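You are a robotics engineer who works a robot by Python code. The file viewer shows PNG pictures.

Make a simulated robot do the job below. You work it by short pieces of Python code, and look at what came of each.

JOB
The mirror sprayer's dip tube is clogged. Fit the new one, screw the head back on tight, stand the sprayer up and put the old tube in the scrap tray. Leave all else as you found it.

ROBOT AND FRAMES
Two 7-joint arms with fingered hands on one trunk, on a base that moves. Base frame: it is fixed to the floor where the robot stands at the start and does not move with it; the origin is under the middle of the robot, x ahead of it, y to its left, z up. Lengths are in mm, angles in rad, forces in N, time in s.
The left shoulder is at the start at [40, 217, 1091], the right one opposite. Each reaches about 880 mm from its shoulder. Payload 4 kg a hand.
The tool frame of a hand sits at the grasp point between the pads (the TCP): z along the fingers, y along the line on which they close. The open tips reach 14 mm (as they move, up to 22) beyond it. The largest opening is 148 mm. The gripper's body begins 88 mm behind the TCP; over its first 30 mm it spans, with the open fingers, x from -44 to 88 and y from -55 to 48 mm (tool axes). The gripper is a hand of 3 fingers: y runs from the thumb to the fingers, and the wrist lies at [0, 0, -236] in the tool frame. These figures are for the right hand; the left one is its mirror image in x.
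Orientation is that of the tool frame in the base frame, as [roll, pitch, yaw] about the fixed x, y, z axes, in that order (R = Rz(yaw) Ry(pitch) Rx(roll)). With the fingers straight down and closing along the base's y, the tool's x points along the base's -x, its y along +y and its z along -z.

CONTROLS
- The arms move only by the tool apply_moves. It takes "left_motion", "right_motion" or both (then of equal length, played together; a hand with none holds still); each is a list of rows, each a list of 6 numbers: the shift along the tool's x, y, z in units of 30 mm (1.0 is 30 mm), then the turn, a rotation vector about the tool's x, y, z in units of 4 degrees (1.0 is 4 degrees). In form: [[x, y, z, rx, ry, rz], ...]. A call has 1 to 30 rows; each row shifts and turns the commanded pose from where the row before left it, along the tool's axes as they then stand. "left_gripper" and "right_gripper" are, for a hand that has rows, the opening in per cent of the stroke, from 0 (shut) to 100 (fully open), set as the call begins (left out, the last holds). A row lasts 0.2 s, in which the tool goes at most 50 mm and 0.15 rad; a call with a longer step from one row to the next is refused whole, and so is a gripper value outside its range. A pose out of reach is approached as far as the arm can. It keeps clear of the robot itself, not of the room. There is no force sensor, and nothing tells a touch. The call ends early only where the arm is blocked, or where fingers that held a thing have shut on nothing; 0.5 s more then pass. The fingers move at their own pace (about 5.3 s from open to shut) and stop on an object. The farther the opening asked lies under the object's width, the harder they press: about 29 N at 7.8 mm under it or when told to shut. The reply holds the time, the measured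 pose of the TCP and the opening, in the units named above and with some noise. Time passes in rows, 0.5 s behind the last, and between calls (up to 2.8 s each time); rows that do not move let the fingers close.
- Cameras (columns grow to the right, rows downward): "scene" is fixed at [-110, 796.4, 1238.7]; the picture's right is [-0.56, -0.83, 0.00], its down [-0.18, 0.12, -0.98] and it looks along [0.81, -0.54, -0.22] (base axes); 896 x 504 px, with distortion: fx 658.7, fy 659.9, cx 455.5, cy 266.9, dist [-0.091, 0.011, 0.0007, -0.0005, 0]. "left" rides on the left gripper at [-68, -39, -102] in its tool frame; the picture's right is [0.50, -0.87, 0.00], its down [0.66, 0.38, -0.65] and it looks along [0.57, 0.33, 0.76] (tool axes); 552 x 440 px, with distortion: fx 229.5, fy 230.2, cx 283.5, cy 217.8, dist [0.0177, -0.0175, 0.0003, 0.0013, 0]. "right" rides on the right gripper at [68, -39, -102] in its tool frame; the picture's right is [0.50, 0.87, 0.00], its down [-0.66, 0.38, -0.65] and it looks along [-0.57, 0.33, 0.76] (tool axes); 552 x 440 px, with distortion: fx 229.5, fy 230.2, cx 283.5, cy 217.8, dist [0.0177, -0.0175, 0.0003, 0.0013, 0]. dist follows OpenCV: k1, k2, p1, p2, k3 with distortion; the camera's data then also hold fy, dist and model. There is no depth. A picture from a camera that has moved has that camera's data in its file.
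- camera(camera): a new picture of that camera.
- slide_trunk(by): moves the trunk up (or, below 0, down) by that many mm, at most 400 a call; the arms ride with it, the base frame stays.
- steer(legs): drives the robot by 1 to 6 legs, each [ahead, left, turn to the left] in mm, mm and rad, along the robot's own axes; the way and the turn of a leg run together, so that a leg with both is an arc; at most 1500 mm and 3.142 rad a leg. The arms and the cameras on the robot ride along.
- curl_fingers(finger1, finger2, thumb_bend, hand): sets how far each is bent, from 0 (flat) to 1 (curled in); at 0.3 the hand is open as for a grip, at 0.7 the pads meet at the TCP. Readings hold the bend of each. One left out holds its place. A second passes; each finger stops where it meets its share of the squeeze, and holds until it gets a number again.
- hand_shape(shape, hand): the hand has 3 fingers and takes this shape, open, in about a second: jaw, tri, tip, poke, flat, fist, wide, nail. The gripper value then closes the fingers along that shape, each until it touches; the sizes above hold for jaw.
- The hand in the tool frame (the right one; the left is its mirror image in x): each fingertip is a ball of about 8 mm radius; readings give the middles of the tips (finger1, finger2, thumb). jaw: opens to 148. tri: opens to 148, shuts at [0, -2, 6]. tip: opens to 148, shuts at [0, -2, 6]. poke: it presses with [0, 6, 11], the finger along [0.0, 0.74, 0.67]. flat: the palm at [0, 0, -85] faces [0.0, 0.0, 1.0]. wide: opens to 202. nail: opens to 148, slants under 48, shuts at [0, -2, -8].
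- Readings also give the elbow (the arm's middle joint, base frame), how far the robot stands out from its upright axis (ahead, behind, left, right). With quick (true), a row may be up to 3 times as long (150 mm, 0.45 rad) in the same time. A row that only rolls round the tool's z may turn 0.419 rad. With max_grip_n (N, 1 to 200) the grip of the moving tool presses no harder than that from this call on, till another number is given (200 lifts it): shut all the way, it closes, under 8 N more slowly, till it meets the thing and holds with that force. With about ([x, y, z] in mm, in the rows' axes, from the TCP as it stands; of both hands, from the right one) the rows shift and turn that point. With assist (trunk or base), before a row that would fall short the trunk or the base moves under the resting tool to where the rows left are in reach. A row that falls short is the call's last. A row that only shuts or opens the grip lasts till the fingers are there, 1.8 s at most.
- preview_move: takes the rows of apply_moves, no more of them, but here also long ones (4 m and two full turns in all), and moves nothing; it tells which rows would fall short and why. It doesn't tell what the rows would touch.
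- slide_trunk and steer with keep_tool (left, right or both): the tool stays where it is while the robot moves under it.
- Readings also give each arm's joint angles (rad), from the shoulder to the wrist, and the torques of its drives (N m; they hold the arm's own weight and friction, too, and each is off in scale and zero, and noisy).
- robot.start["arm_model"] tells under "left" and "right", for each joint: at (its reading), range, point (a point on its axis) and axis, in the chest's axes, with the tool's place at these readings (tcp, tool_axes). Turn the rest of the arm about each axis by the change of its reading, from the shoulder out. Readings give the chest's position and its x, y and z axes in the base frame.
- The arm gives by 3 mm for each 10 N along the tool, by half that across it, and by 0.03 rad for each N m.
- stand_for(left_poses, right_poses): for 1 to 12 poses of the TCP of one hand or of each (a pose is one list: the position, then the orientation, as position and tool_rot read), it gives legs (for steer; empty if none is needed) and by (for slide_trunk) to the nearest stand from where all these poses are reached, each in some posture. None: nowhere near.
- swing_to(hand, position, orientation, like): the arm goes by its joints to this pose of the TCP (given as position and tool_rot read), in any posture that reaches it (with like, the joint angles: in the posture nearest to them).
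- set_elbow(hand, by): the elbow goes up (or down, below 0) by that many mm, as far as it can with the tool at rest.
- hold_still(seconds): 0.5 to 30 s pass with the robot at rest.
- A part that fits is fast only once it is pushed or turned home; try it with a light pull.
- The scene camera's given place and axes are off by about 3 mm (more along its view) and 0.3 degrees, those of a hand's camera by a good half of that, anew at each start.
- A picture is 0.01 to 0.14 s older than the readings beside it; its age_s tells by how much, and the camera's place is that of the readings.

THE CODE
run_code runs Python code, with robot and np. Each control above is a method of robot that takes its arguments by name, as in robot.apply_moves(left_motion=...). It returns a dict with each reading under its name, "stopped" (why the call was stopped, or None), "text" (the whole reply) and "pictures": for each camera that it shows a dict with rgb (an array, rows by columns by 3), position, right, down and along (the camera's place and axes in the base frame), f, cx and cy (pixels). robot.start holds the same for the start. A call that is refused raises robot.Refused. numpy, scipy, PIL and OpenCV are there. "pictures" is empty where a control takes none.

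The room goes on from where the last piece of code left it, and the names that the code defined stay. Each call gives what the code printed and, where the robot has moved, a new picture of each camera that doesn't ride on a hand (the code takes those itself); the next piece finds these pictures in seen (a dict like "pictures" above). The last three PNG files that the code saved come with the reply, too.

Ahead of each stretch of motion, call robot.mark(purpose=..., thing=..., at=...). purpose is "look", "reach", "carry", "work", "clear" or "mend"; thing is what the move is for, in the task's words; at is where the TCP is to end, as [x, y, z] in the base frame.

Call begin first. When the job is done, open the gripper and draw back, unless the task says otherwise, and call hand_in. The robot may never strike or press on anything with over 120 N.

Request:
begin()

```text
The code runs in /workdir/runs/start0.
clock: 0.0
left_position: [276.0, 359.3, 1142.3]
left_tool_rot: [-3.139, -0.001, 3.141]
left_finger_gap: 147.9
left_shape: jaw
left_bend: [0.3, 0.3, 0.3]
left_fingertips: [[-71.3, 40.3, 5.8], [70.7, 41.2, 6.6], [-0.3, -82.0, 5.4]]
left_joint angles: [0.099, 2.196, 0.473, 2.033, -1.485, 2.128, -1.651]
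left_joint torques: [5.56, 10.91, 4.75, -4.65, -0.17, 0.11, 0.12]
left_elbow: [44.5, 506.1, 1317.4]
right_position: [378.0, 62.2, 1087.3]
right_tool_rot: [-3.141, -0.004, 3.138]
right_finger_gap: 148.0
right_shape: jaw
right_bend: [0.3, 0.3, 0.3]
right_fingertips: [[71.0, 41.2, 6.0], [-71.7, 41.3, 5.6], [-0.1, -81.6, 5.8]]
right_joint angles: [1.997, 0.063, -1.326, 1.614, -1.936, 2.258, 2.416]
right_joint torques: [16.49, 1.57, 5.32, -1.51, 0.04, 0.03, 0.11]
right_elbow: [370.2, -210.6, 1248.5]
trunk travel left (down, up): [-261.0, 244.0]
robot x, y, heading: [-2.1, -0.5, 0.003]
stands out: [461.0, 276.0, 589.0, 279.0]
chest position: [3.3, 1.8, 1090.1]
chest axes: [[1.0, 0.0, -0.0033], [0.0, 1.0, -0.0019], [0.0033, 0.0019, 1.0]]
at 0 s; pictures: scene
```

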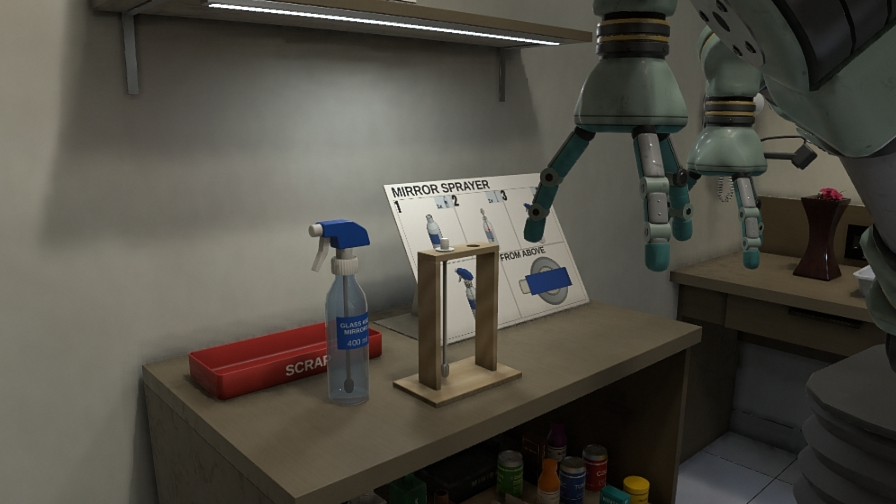

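```python
from PIL import Image
import cv2, json
print(robot.start.keys())
print(robot.start['arm_model'])
print([m for m in dir(robot) if not m.startswith('_')])
P={}
for c in ['scene','left','right']:
    r=robot.camera(camera=c)
    P[c]=r['pictures'][c]
    print({k:v for k,v in P[c].items() if k!='rgb'})
im=Image.fromarray(P['scene']['rgb'])
im.crop((280,160,620,420)).resize((1360,1040),Image.LANCZOS).save('s.png')
Image.fromarray(P['left']['rgb']).resize((1104,880),Image.LANCZOS).save('l.png')
Image.fromarray(P['right']['rgb']).resize((1104,880),Image.LANCZOS).save('r.png')
```

```text
dict_keys(['stopped', 'text', 'clock', 'left_position', 'left_tool_rot', 'left_finger_gap', 'left_shape', 'left_bend', 'left_fingertips', 'left_joint angles', 'left_joint torques', 'left_elbow', 'right_position', 'right_tool_rot', 'right_finger_gap', 'right_shape', 'right_bend', 'right_fingertips', 'right_joint angles', 'right_joint torques', 'right_elbow', 'trunk travel left (down, up)', 'robot x, y, heading', 'stands out', 'chest position', 'chest axes', 'pictures', 'arm_model'])
{'left': {'at': [0.09879, 2.19528, 0.47298, 2.03366, -1.48493, 2.12791, -1.65126], 'range': [[-1.15192, 2.96706], [-0.40143, 2.56563], [-2.56563, 2.56563], [0.03491, 2.51327], [-2.86234, 2.86234], [-2.86234, 2.86234], [-3.00197, 3.00197]], 'point': [[36.5, 144.4, 1.2], [36.5, 214.5, 1.3], [29.9, 303.3, 65.2], [40.2, 502.4, 228.1], [119.8, 467.2, 263.2], [268.1, 353.7, 291.4], [268.5, 353.9, 236.4]], 'axis': [[0.0, -1.0, -0.0019], [0.9948, -0.0002, 0.1018], [0.0595, -0.8102, -0.5831], [0.5267, 0.5217, -0.6712], [-0.7854, 0.6008, -0.1493], [-0.073, 0.8619, 0.5019], [-0.0057, -0.0025, 1.0]], 'slides': [False, False, False, False, False, False, False], 'tcp': [269.5, 354.3, 55.7], 'tool_axes': [[-1.0, -0.0006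, -0.0057], [-0.0006, 1.0, 0.0025], [0.0057, 0.0025, -1.0]]}, 'right': {'at': [1.99683, 0.06283, -1.3261, 1.61408, -1.93522, 2.25811, 2.41588], 'range': [[-1.15192, 2.96706], [-0.40143, 2.56563], [-2.56563, 2.56563], [0.03491, 2.51327], [-2.86234, 2.86234], [-2.86234, 2.86234], [-3.00197, 3.00197]], 'point': [[36.5, -148.4, 0.7], [36.5, -218.6, 0.5], [135.9, -225.5, 46.0], [366.5, -212.7, 159.6], [386.2, -127.1, 192.8], [370.2, 56.0, 236.1], [370.4, 56.3, 181.1]], 'axis': [[0.0, -1.0, -0.0019], [0.4162, 0.0017, -0.9093], [0.9075, -0.0635, 0.4153], [-0.4176, -0.2434, 0.8754], [-0.0847, 0.9697, 0.2292], [-0.6454, 0.5775, -0.4999], [0.0031, 0.004, -1.0]], 'slides': [False, False, False, False, False, False, False], 'tcp': [370.9, 57.0, 0.4], 'tool_axes': [[-1.0, 0.0013, -0.0031], [0.0013, 1.0, 0.004], [0.0031, 0.004, -1.0]]}}
['Refused', 'start']
{'position': array([-110. ,  796.4, 1238.7]), 'right': array([-0.558 , -0.8298,  0.    ]), 'down': array([-0.1811,  0.1218, -0.9759]), 'along': array([ 0.8098, -0.5446, -0.2182]), 'f': 658.7, 'cx': 455.5, 'cy': 266.9, 'fy': 659.9, 'dist': array([-0.091 ,  0.011 ,  0.0007, -0.0005,  0.    ]), 'model': 'radial', 'age_s': 0.019}
{'position': array([ 344.9,  319.3, 1244.7]), 'right': array([-0.4995, -0.8663,  0.002 ]), 'down': array([-0.6552,  0.3792,  0.6533]), 'along': array([-0.5668,  0.3251, -0.757 ]), 'f': 229.5, 'cx': 283.5, 'cy': 217.8, 'fy': 230.2, 'dist': array([ 0.0177, -0.0175,  0.0003,  0.0013,  0.    ]), 'model': 'radial', 'age_s': 0.018}
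{'position': array([ 310.3,   20.9, 1189.9]), 'right': array([-0.5001,  0.866 ,  0.0023]), 'down': array([0.6577, 0.378 , 0.6516]), 'along': array([ 0.5634,  0.3274, -0.7586]), 'f': 229.5, 'cx': 283.5, 'cy': 217.8, 'fy': 230.2, 'dist': array([ 0.0177, -0.0175,  0.0003,  0.0013,  0.    ]), 'model': 'radial', 'age_s': 0.026}
at 0 s; pictures: s.png, l.png, r.png
```

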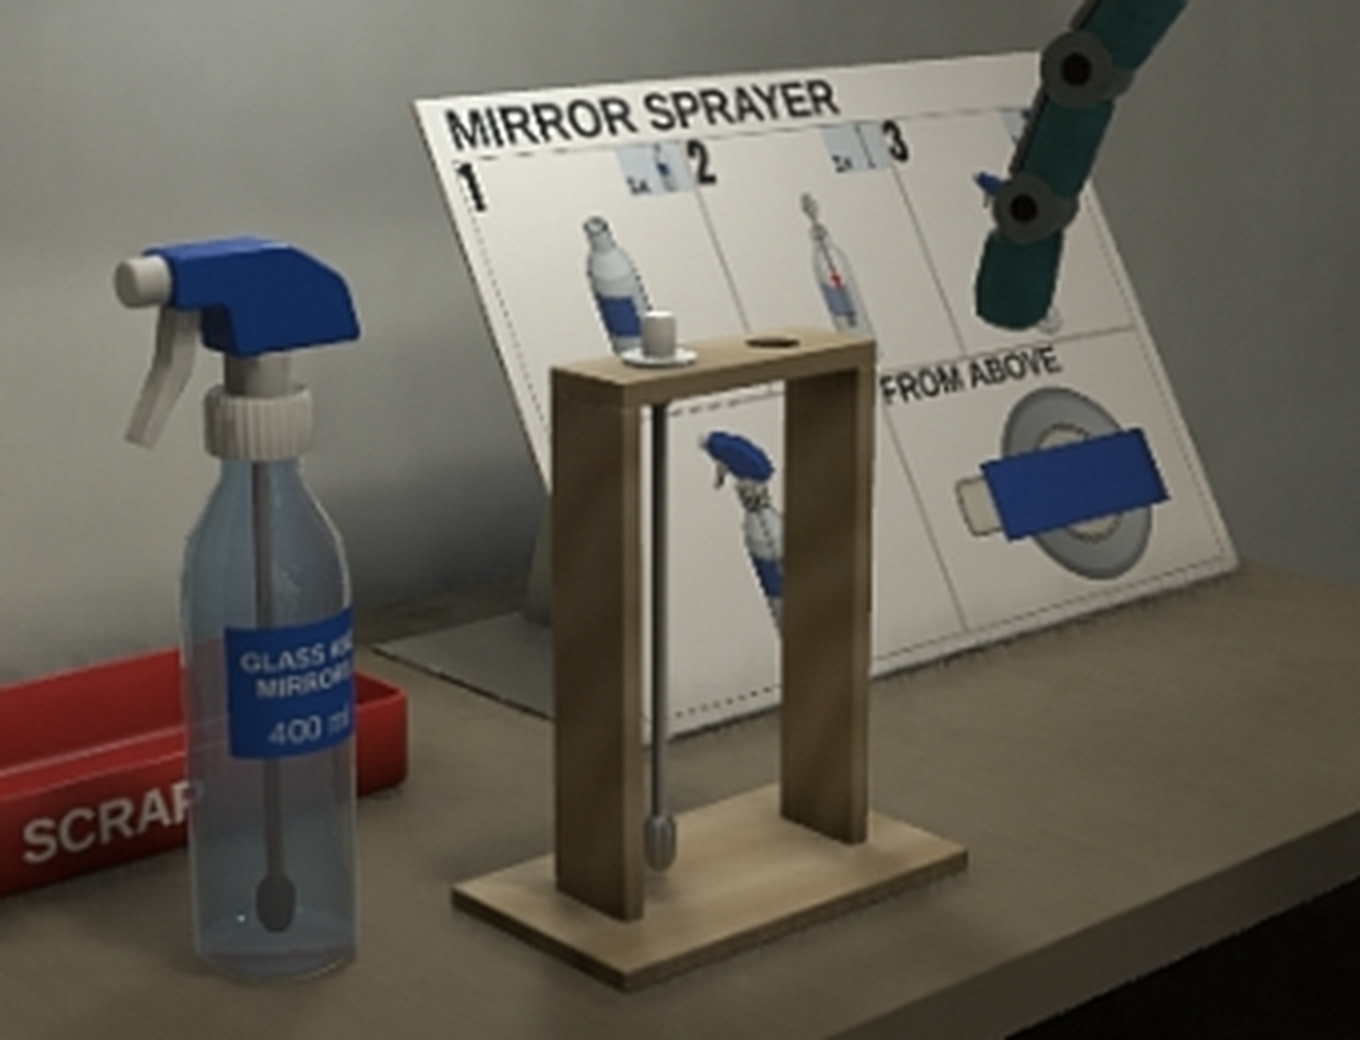

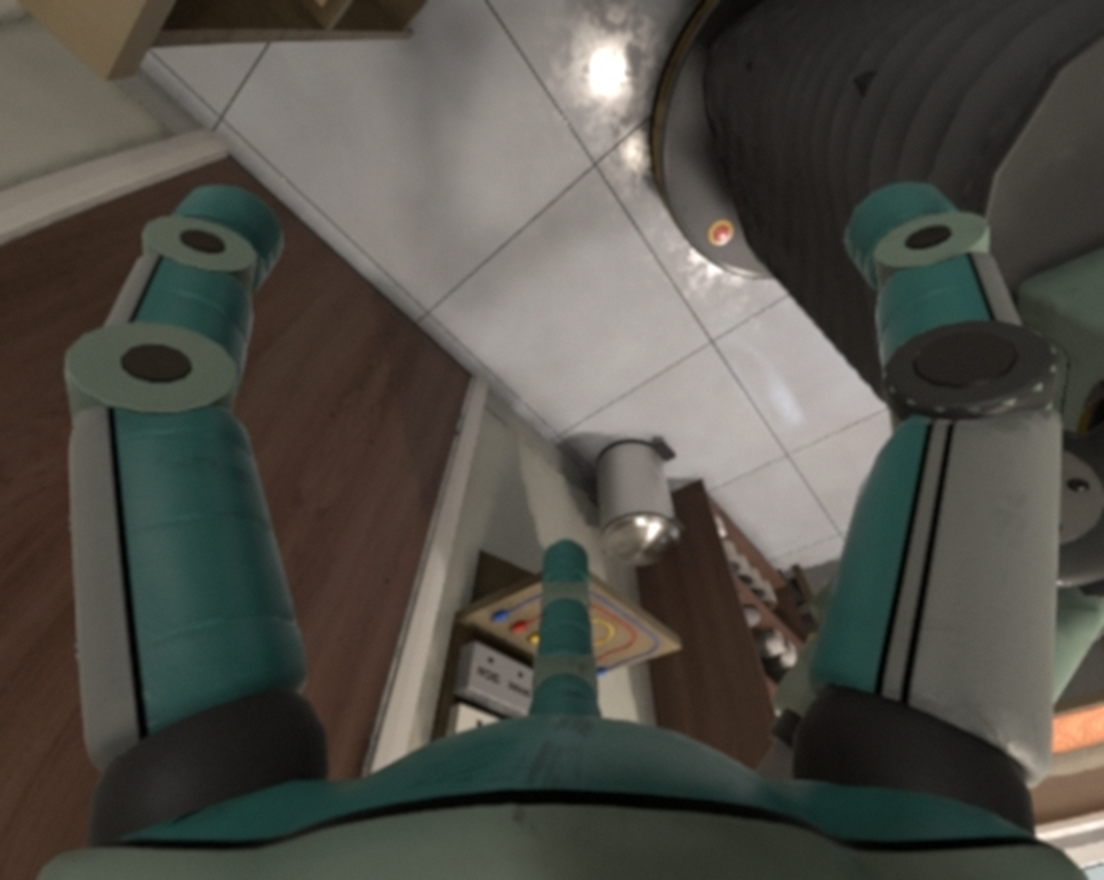

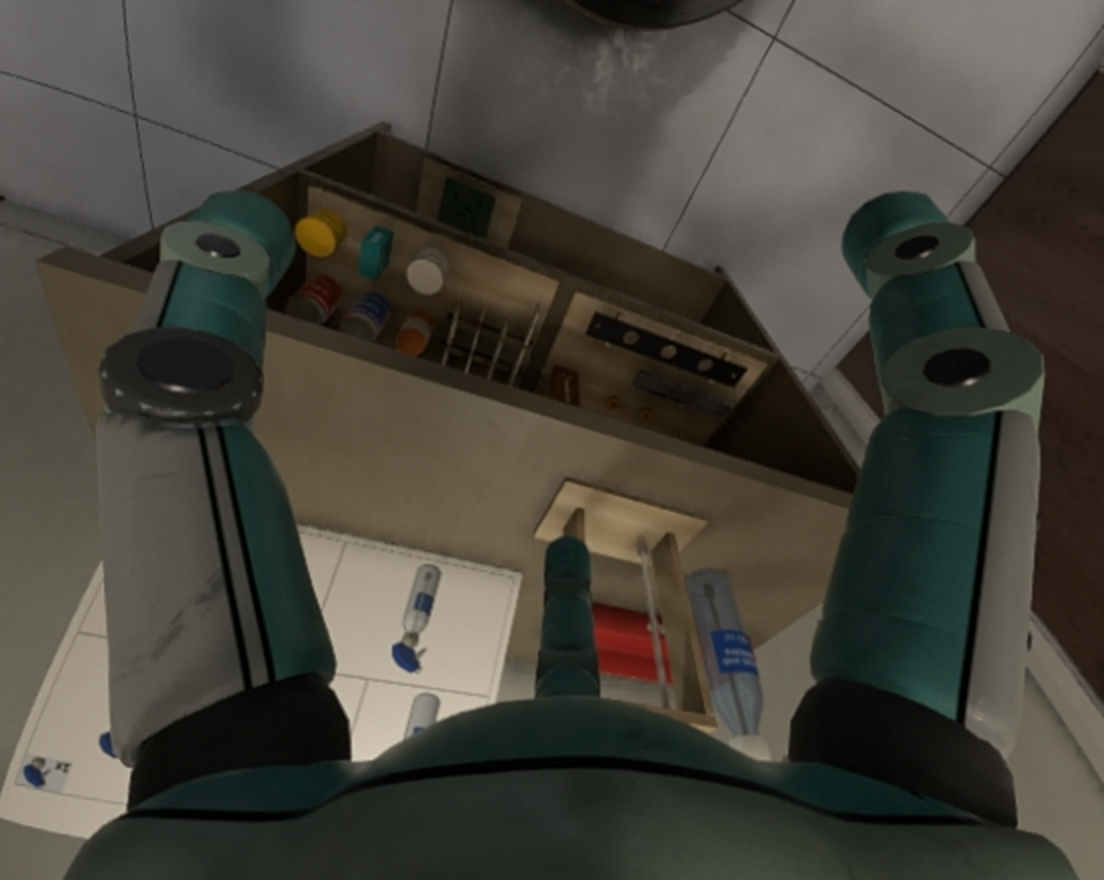

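```python
from scipy.spatial.transform import Rotation as Rot
def grab(c,n=6):
    ps=[robot.camera(camera=c)['pictures'][c] for _ in range(n)]
    p=dict(ps[-1]); p['rgb']=np.mean([q['rgb'].astype(float) for q in ps],0)
    for k in ['position','right','down','along']:
        p[k]=np.mean([q[k] for q in ps],0)
    return p
def K(p): return np.array([[p['f'],0,p['cx']],[0,p['fy'],p['cy']],[0,0,1]])
def CR(p):
    M=np.array([p['right'],p['down'],p['along']]); u,s,v=np.linalg.svd(M); return u@v
def ray(p,uv):
    x=cv2.undistortPoints(np.array([[uv]],float),K(p),np.array(p['dist'],float))[0,0]
    d=CR(p).T@np.array([x[0],x[1],1]); return np.array(p['position'],float),d/np.linalg.norm(d)
def proj(p,X):
    X=np.atleast_2d(np.array(X,float)); Y=(X-p['position'])@CR(p).T
    return cv2.projectPoints(Y,np.zeros(3),np.zeros(3),K(p),np.array(p['dist'],float))[0][:,0]
def onz(p,uv,z):
    o,d=ray(p,uv); return o+d*(z-o[2])/d[2]
def tri(*obs):
    A=np.zeros((3,3));b=np.zeros(3);rs=[ray(p,uv) for p,uv in obs]
    for o,d in rs:
        M=np.eye(3)-np.outer(d,d);A+=M;b+=M@o
    X=np.linalg.solve(A,b)
    return X.round(1),[round(float(np.linalg.norm(np.cross(X-o,d))),1) for o,d in rs]
def crop(p,box,s,name,gain=1.0,gamma=1.0,grid=20,pts=None):
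    a=np.clip(p['rgb'].astype(float)*gain,0,255); a=(255*(a/255)**gamma).astype(np.uint8)
    x0,y0,x1,y1=box
    im=cv2.resize(a[y0:y1,x0:x1],None,fx=s,fy=s,interpolation=cv2.INTER_CUBIC)
    if grid:
        for x in range((x0//grid+1)*grid,x1,grid):
            X=int((x-x0+.5)*s); cv2.line(im,(X,0),(X,8),(255,255,0),1); cv2.putText(im,str(x),(X-12,22),0,0.4,(255,255,0),1)
        for y in range((y0//grid+1)*grid,y1,grid):
            Y=int((y-y0+.5)*s); cv2.line(im,(0,Y),(8,Y),(255,255,0),1); cv2.putText(im,str(y),(10,Y+4),0,0.4,(255,255,0),1)
    if pts is not None:
        for u,v in pts:
            if abs(u)<5000 and abs(v)<5000: cv2.circle(im,(int((u-x0+.5)*s),int((v-y0+.5)*s)),2,(0,255,0),-1)
    Image.fromarray(im).save(name)
S0=grab('scene',10); R0=grab('right',10)
print(robot.camera(camera='scene')['clock'])
crop(S0,(290,205,400,415),6,'a.png',gamma=0.75,grid=10)
crop(S0,(380,225,530,415),6,'b.png',gamma=0.75,grid=10)
crop(R0,(240,220,420,400),6,'c.png',gamma=0.75,grid=10)
```

```text
Traceback (most recent call last):
  File "code2", line 40, in <module>
    print(robot.camera(camera='scene')['clock'])
          ~~~~~~~~~~~~~~~~~~~~~~~~~~~~^^^^^^^^^
KeyError: 'clock'
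at 0 s; pictures: none, as the robot has not moved
```

```python
crop(S0,(290,205,400,415),6,'a.png',gamma=0.75,grid=10)
crop(S0,(380,225,530,415),6,'b.png',gamma=0.75,grid=10)
crop(R0,(240,220,420,400),6,'c.png',gamma=0.75,grid=10)
```

```text
at 0 s; pictures: a.png, b.png, c.png
```

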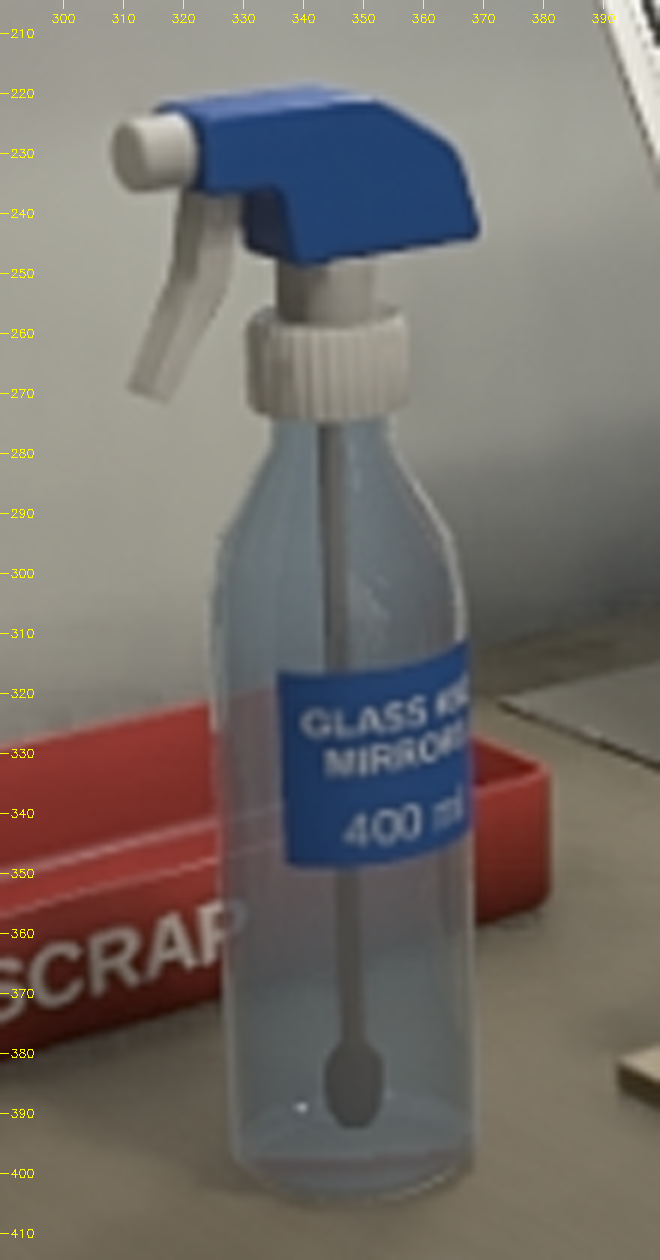

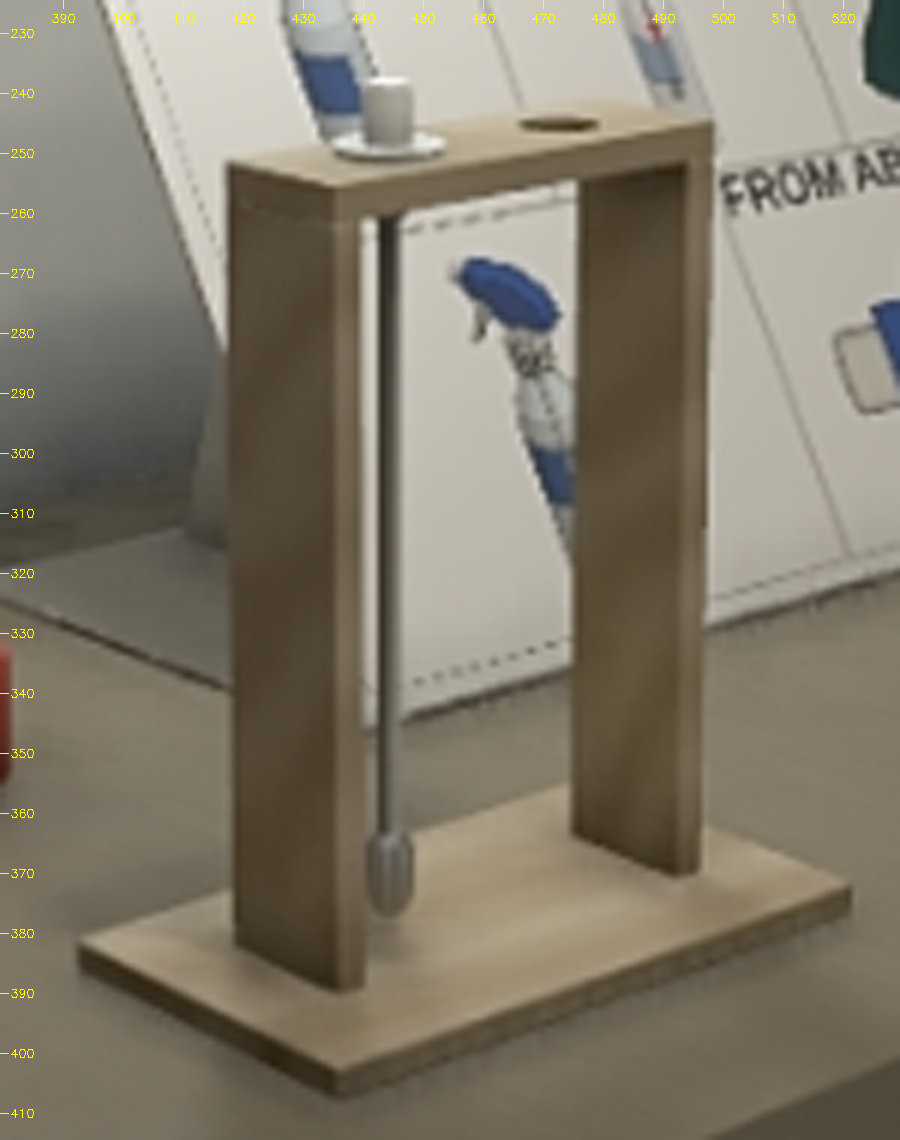

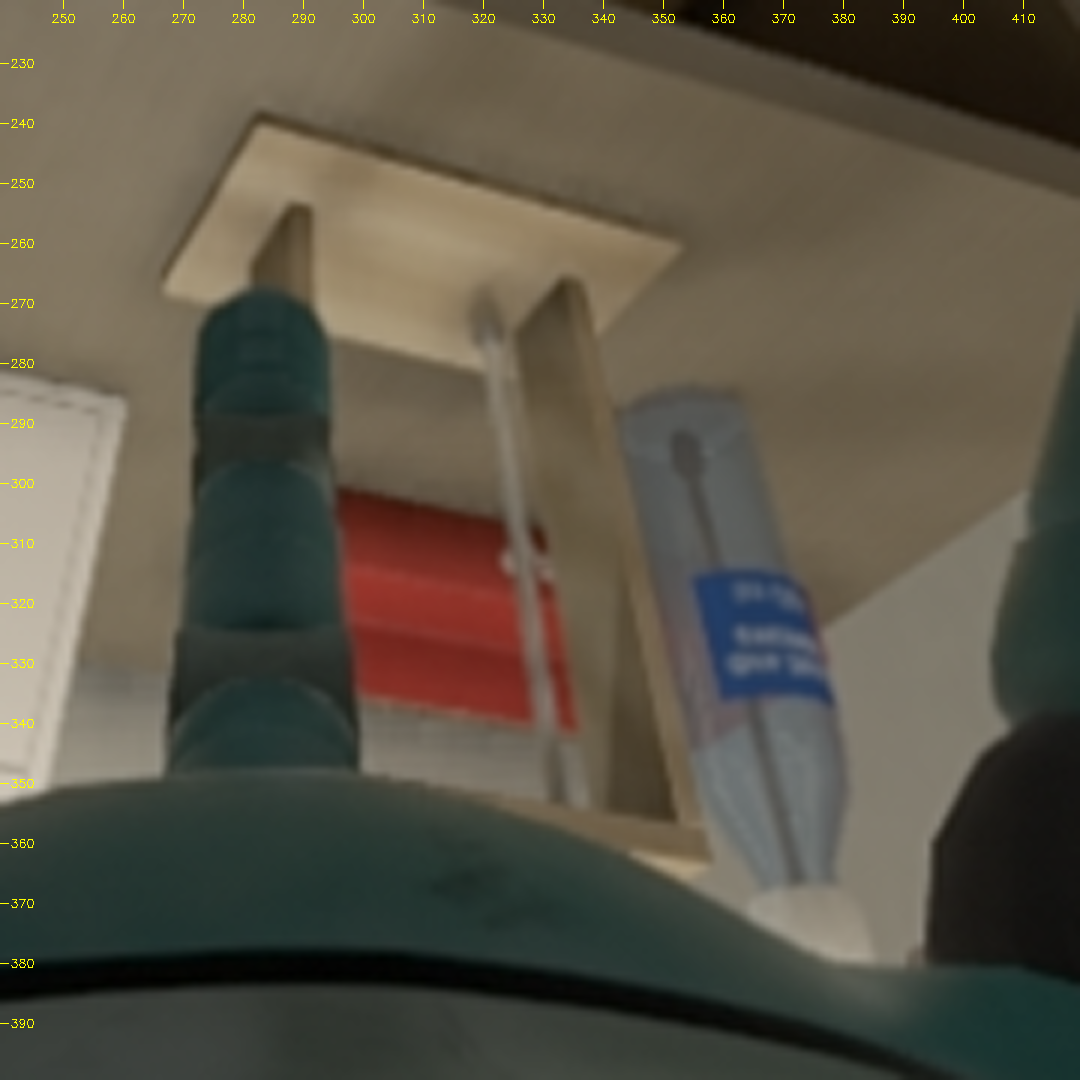

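```python
for n,a,b in [('base c1',(436,403),(353.5,260.5)),('base c2',(521.5,372),(282.5,239.5)),('oldw',(348.5,385),(354,295)),('neww',(444.5,370),(321,275)),('collar',(344.5,273),(372.8,371)),('stand top c',(435.5,255.5),(357.5,363.5)),('card bl',(441.5,345),(260.5,286)),('post',(440,389.3),(333.5,265.5)),('post2',(496,370),(287.5,253.3)),('table c',(702,327),(18.5,130.5))]:
    print(n,tri((S0,a),(R0,b)))
crop(S0,(130,290,400,420),5,'a.png',gamma=0.75,grid=10)
crop(S0,(375,165,605,350),6,'b.png',gamma=1.2,grid=10)
crop(R0,(0,230,280,430),5,'c.png',gamma=1,grid=10)
```

```text
base c1 (array([584.3, 359.3, 866.1]), [2.6, 2.6])
base c2 (array([607.6, 190.9, 864.6]), [3.5, 3.5])
oldw (array([680.9, 442.2, 876.5]), [3.4, 3.4])
neww (array([641.6, 309.4, 884.9]), [1.1, 1.1])
collar (array([ 682.4,  442.2, 1039.1]), [0.1, 0.1])
stand top c (array([ 618.4,  338.2, 1060.4]), [1.5, 1.5])
card bl (array([779.2, 225.4, 864.8]), [2.8, 2.8])
post (array([619.3, 330.8, 866.9]), [2.3, 2.3])
post2 (array([635.6, 219.4, 866.3]), [2.0, 2.0])
table c (array([ 608.2, -254.8,  856.3]), [1.9, 1.9])
at 0 s; pictures: a.png, b.png, c.png
```

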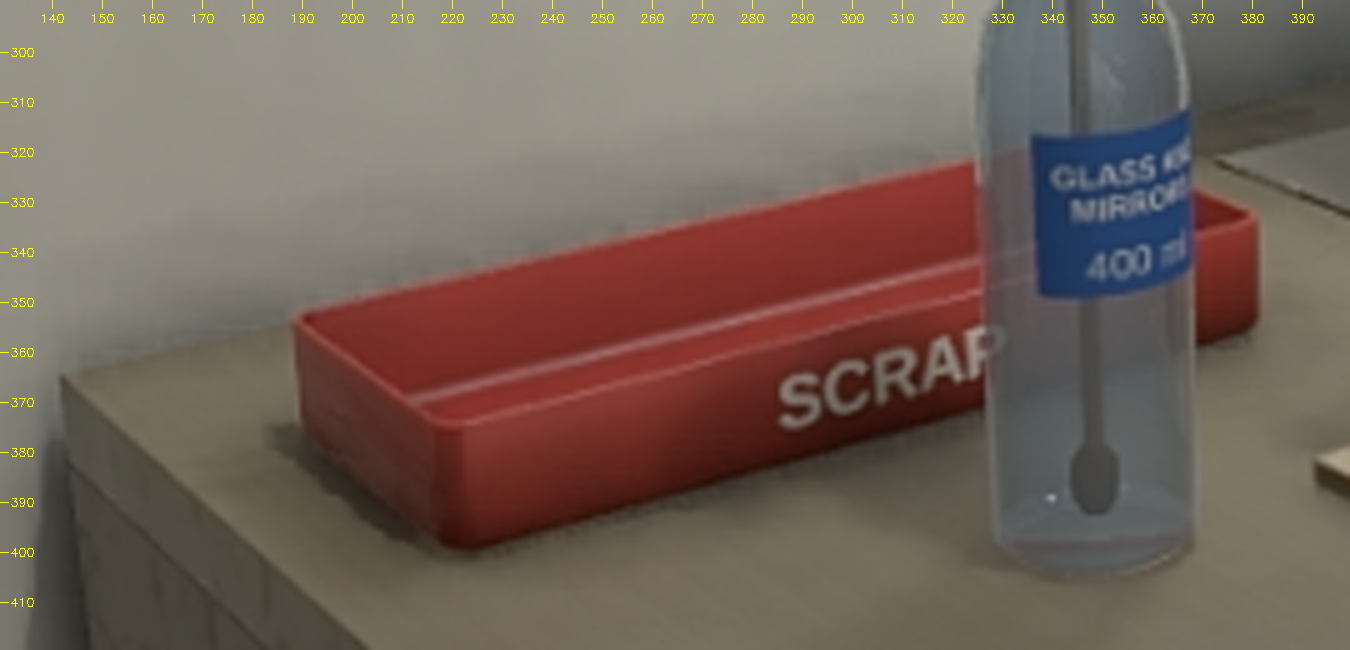

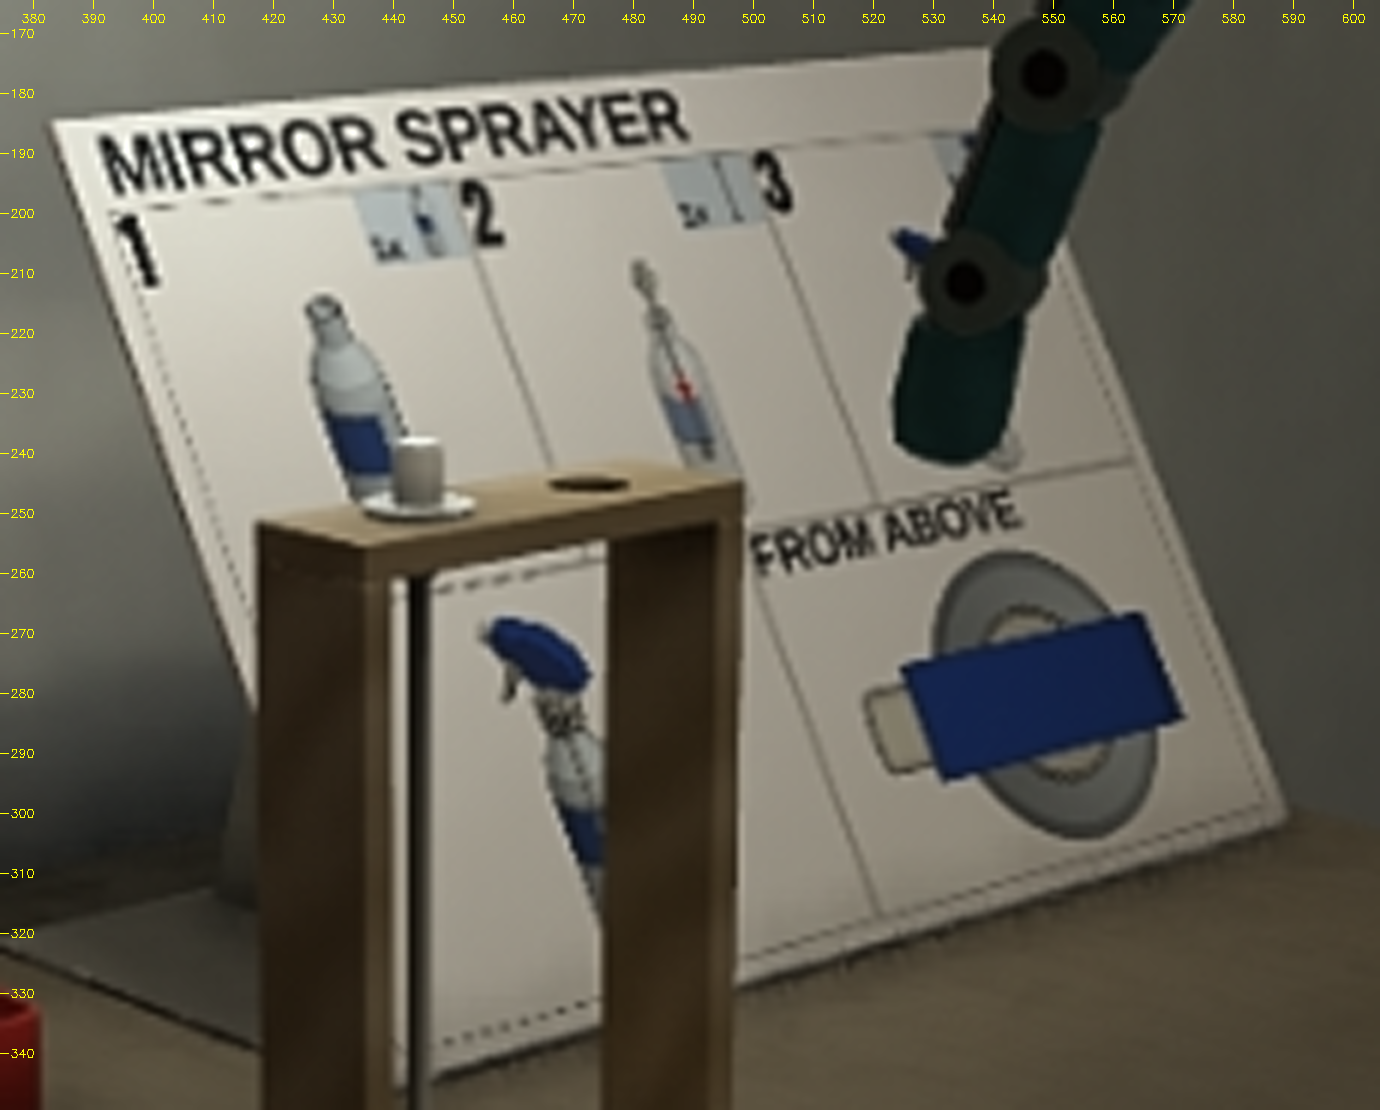

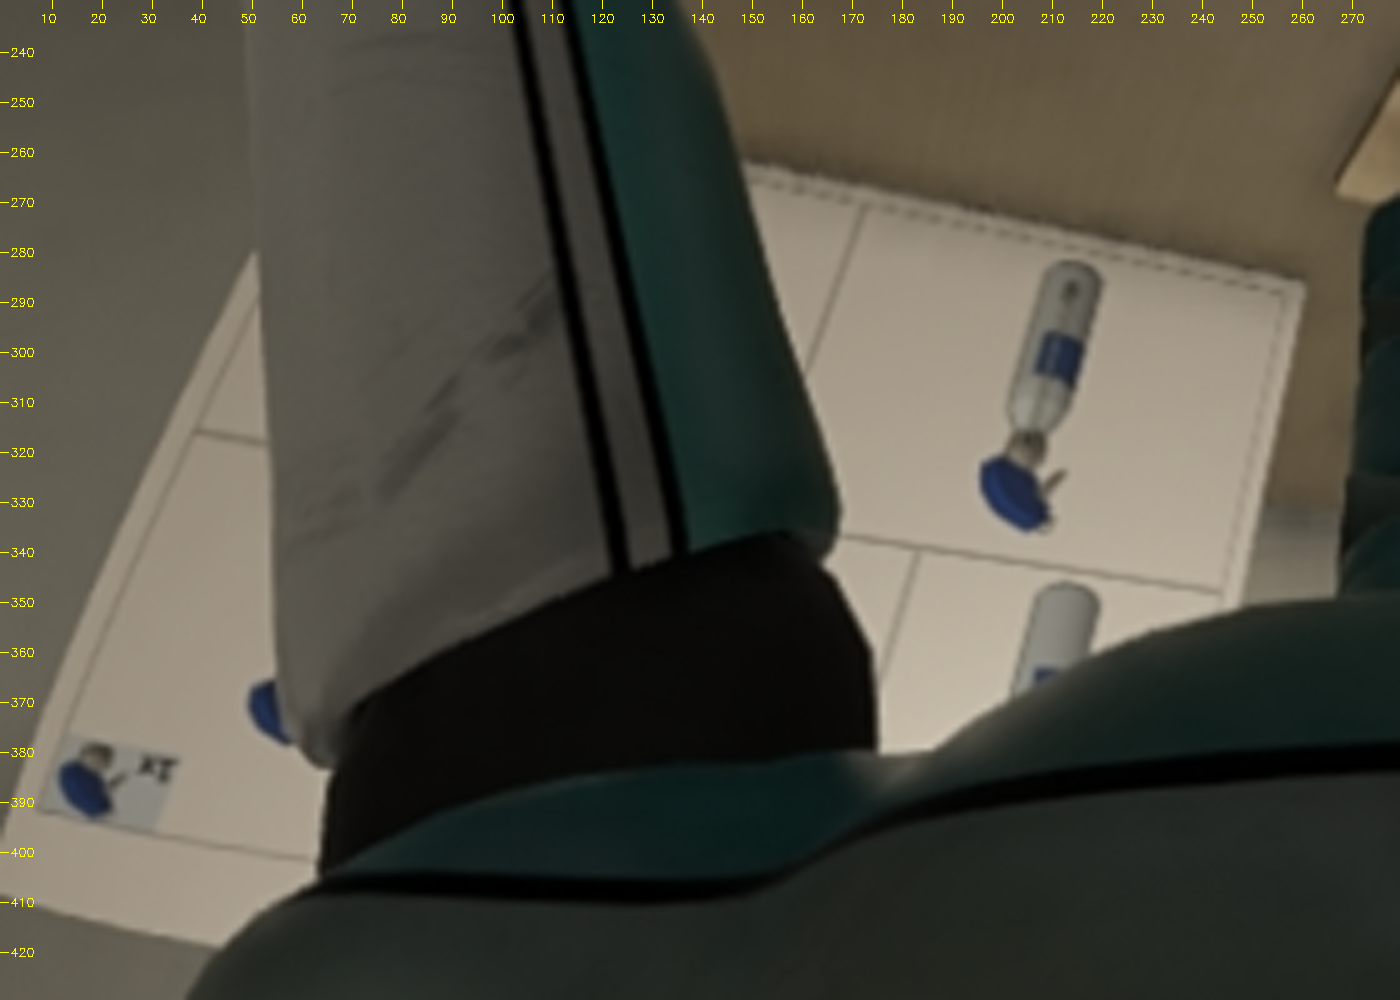

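```python
ZT=857
np.set_printoptions(suppress=True,precision=3,linewidth=150)
for n,uv in [('table FL',(295,497)),('table BL',(142,365)),('table FR',(702,327)),('tray FL',(221,399.5)),('tray FR',(381,354.5)),('tray BL',(190.5,377)),('stand FL',(436,407.5)),('stand FR',(521.5,376)),('stand BL',(392.5,386.5)),('bottle front',(348.5,404.5)),('card BL',(441.5,345.5)),('card BR',(589.5,301.5)),('card back',(372,322))]:
    print(n,onz(S0,uv,ZT).round(0))
def atdepth(p,uv,X):
    # intersection with the vertical plane through X that faces the camera
    o,d=ray(p,uv); n=np.array(X,float)-o; n[2]=0; n/=np.linalg.norm(n)
    return o+d*((np.array(X)-o)@n)/(d@n)
B=[681.5,442,950]
for n,uv in [('body L',(326,340)),('body R',(368,340)),('col L',(330.7,264)),('col R',(357.7,264)),('col top',(344,256.8)),('col bot',(344.5,272.8)),('neck L',(334.8,277)),('neck R',(354.3,277)),('stem L',(335.5,252)),('stem R',(352,252)),('head top',(344,220)),('head bot',(344,246)),('shoulder',(346,300)),('w bot',(348.5,392.5)),('wL',(343.6,385)),('wR',(353.4,385))]:
    print(n,atdepth(S0,uv,B).round(1))
N=[641.6,309.4,1060]
for n,uv in [('stub top',(444,237.8)),('stub L',(440,243)),('stub R',(448.5,243)),('fl L',(434.8,248.7)),('fl R',(453.8,248.7)),('w bot',(444.5,377.3)),('wL',(440.6,370)),('wR',(448.6,370))]:
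    print(n,atdepth(S0,uv,N).round(1))
print('tray top',atdepth(S0,(220,375),onz(S0,(221,399.5),ZT)))
crop(S0,(500,0,800,290),4,'a.png',gamma=0.6,grid=20,pts=[])
crop(S0,(0,0,896,504),1.6,'b.png',gamma=0.6,grid=50)
crop(R0,(0,0,552,440),2.4,'c.png',gamma=0.7,grid=50)
```

```text
table FL [488. 596. 857.]
table BL [988. 669. 857.]
table FR [ 610. -254.  857.]
tray FL [782. 595. 857.]
tray FR [821. 320. 857.]
tray BL [892. 613. 857.]
stand FL [594. 355. 857.]
stand FR [617. 186. 857.]
stand BL [691. 369. 857.]
bottle front [669. 450. 857.]
card BL [803. 212. 857.]
card BR [ 862. -206.  857.]
card back [992. 250. 857.]
body L [693.4 468.5 947. ]
body R [670.1 416.6 943.8]
col L [ 689.   458.7 1052.3]
col R [ 674.4  426.2 1050.9]
col top [ 681.7  442.4 1061.4]
col bot [ 681.7  442.5 1039.6]
neck L [ 687.1  454.4 1034.4]
neck R [ 676.5  430.9 1033.3]
stem L [ 686.2  452.4 1068.2]
stem R [ 677.3  432.6 1067.5]
head top [ 681.   440.9 1110.6]
head bot [ 681.5  442.  1075.9]
shoulder [ 681.5  442.  1002. ]
w bot [682.2 443.6 868.4]
wL [684.8 449.3 880. ]
wR [679.3 437.  879.1]
stub top [ 641.9  309.9 1079.5]
stub L [ 644.9  314.5 1072.3]
stub R [ 638.5  304.7 1072.2]
fl L [ 648.9  320.6 1064.3]
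fl R [ 634.6  298.5 1064.2]
w bot [642.  309.9 874.7]
wL [645.  314.6 886. ]
wR [638.7 304.9 885.9]
tray top [781.345 593.364 893.609]
at 0 s; pictures: a.png, b.png, c.png
```

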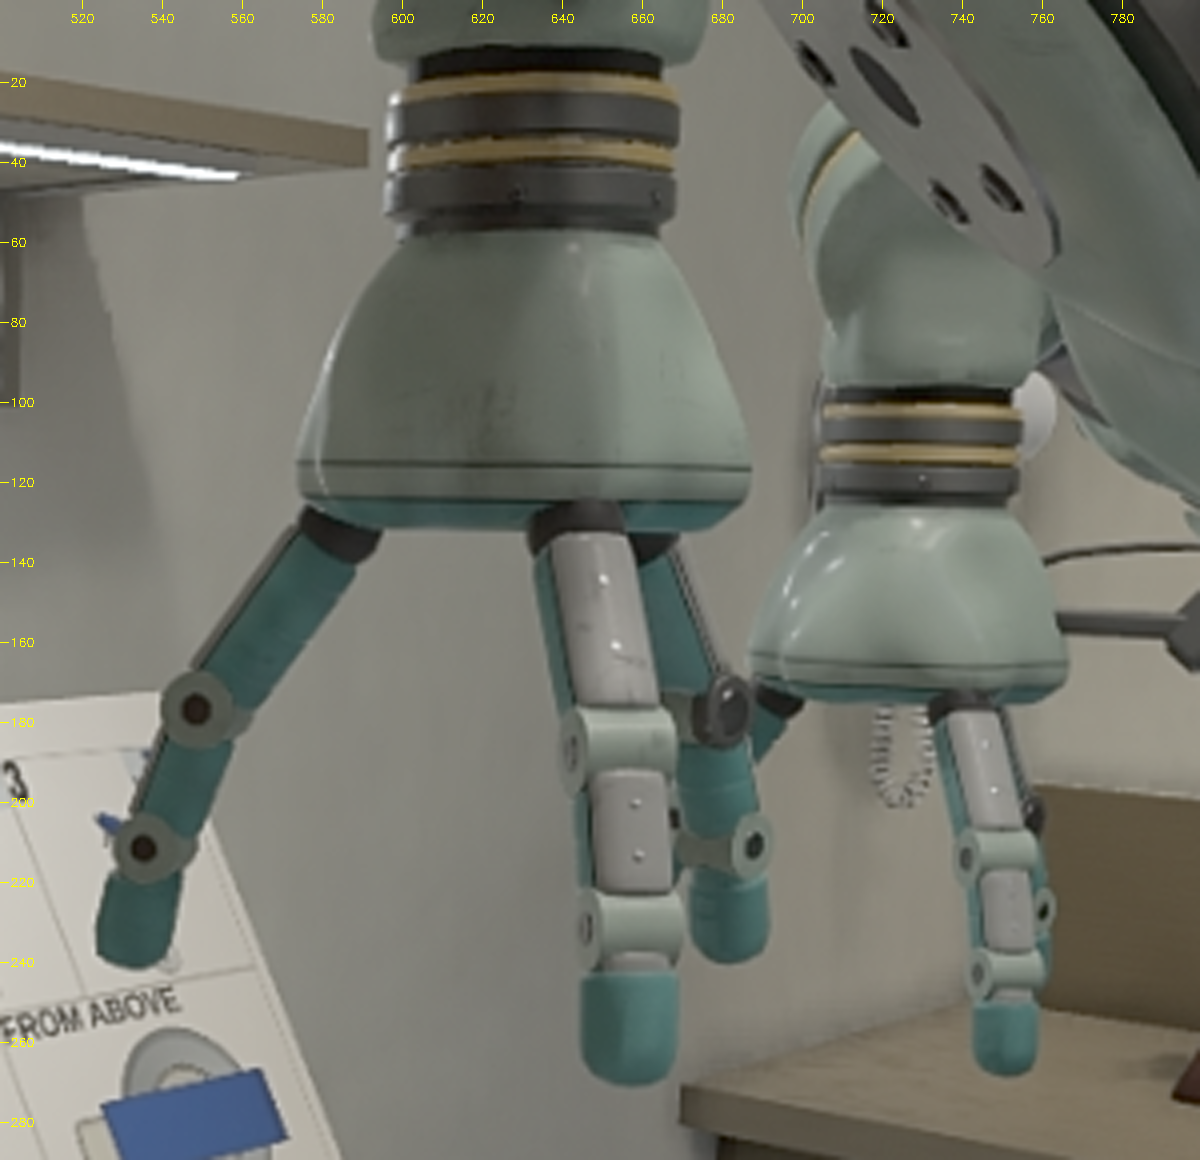

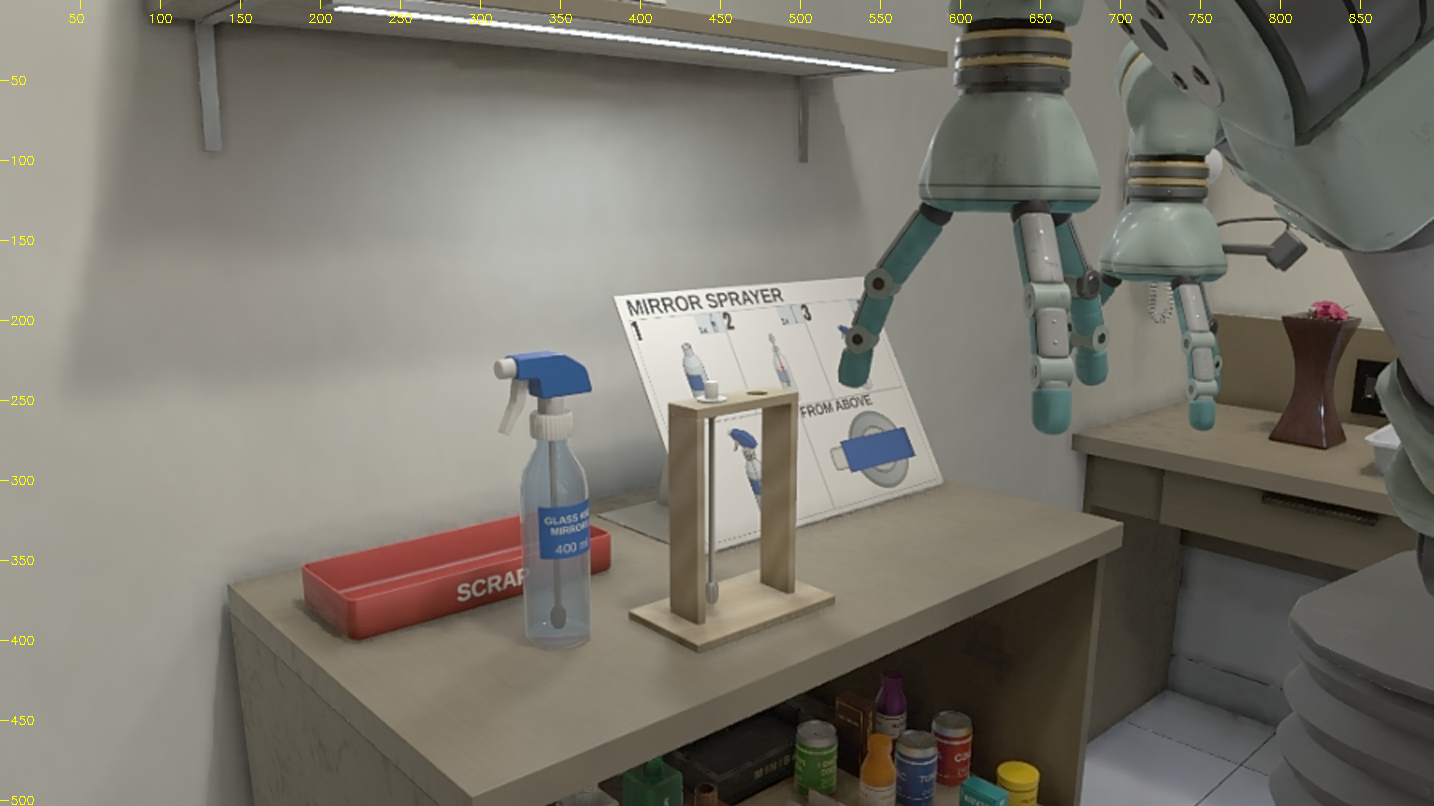

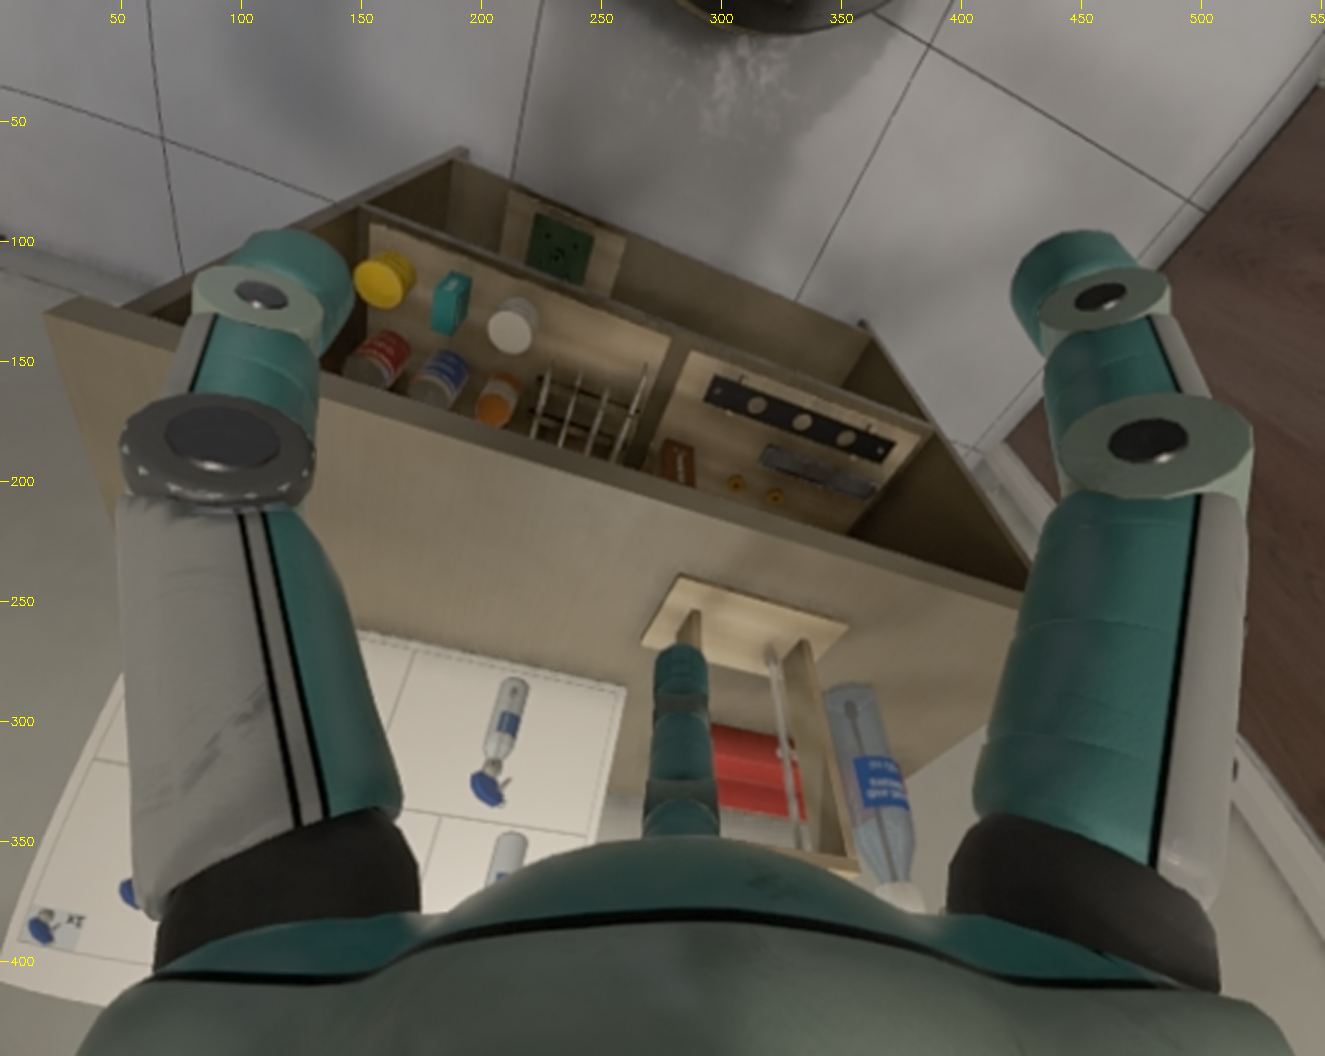

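```python
TH=0.143; U=np.array([np.cos(TH),np.sin(TH),0]); V=np.array([-np.sin(TH),np.cos(TH),0]); Z=np.array([0,0,1.])
def uvz(X): X=np.array(X,float); return np.array([X@U,X@V,X[2]])
def onu(p,uv,u):
    o,d=ray(p,uv); return o+d*(u-o@U)/(d@U)
for w in [1080,1120]:
    for n,uv in [('br1 bot',(133,95)),('br1 top',(125,14)),('br2 bot',(502,101)),('br2 top',(501,49)),('shelf BL',(93,10))]:
        print(w,n,uvz(onu(S0,uv,w)).round())
    z=onu(S0,(501,49),w)[2]
    print('front corner',uvz(onz(S0,(591,41),z)).round(),uvz(onz(S0,(400,17),z)).round())
L0=grab('left',3)
for p,uv in [(R0,(420,185)),(R0,(545,35)),(R0,(400,190)),(R0,(192,61)),(R0,(360,133)),(L0,(240,190)),(L0,(114,72)),(L0,(5,115))]:
    X=onz(p,uv,0);print(uv,X.round(),uvz(X).round())
for n,X in [('bottle',B),('new',N),('trayFL',(782,595,857)),('trayFR',(821,320,857)),('trayBL',(892,613,857)),('cam',S0['position']),('tFL',(488,596,857)),('standtop',(618,338,1060))]: print(n,uvz(X).round())
# check scene camera against the fingertips
st=robot.start
def RM(rpy): return Rot.from_euler('xyz',rpy).as_matrix()
def tips(r,h): return np.array(r[h+'_position'])+np.array(r[h+'_fingertips'])@RM(r[h+'_tool_rot']).T
pts=np.vstack([proj(S0,tips(st,'left')),proj(S0,tips(st,'right'))]); print(pts)
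crop(S0,(500,110,800,290),4,'a.png',gamma=0.6,grid=20,pts=pts)
```

```text
1080 br1 bot [1080.  493. 1281.]
1080 br1 top [1080.  495. 1400.]
1080 br2 bot [1080. -312. 1282.]
1080 br2 top [1080. -307. 1397.]
1080 shelf BL [1080.  540. 1402.]
front corner [ 841. -321. 1397.] [ 856.  150. 1397.]
1120 br1 bot [1120.  481. 1283.]
1120 br1 top [1120.  484. 1406.]
1120 br2 bot [1120. -353. 1284.]
1120 br2 top [1120. -348. 1403.]
1120 shelf BL [1120.  531. 1408.]
front corner [ 872. -362. 1403.] [ 888.  126. 1403.]
(420, 185) [ 555. 1121.    0.] [ 709. 1031.    0.]
(545, 35) [-213.  975.    0.] [-71. 995.   0.]
(400, 190) [ 640. 1045.    0.] [783. 943.   0.]
(192, 61) [ 623. -251.    0.] [ 581. -337.    0.]
(360, 133) [497. 589.   0.] [576. 512.   0.]
(240, 190) [-240.  979.    0.] [ -98. 1004.    0.]
(114, 72) [ 577. 1090.    0.] [727. 996.   0.]
(5, 115) [ 766. 1768.    0.] [1010. 1641.    0.]
bottle [738. 340. 950.]
new [ 679.  215. 1060.]
trayFL [859. 477. 857.]
trayFR [858. 200. 857.]
trayBL [970. 480. 857.]
cam [   5.  804. 1239.]
tFL [568. 520. 857.]
standtop [ 660.  246. 1060.]
[[535.544 233.113]
 [657.292 260.64 ]
 [682.331 231.03 ]
 [750.431 261.342]
 [653.791 242.546]
 [754.623 241.589]]
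at 0 s; pictures: a.png
```

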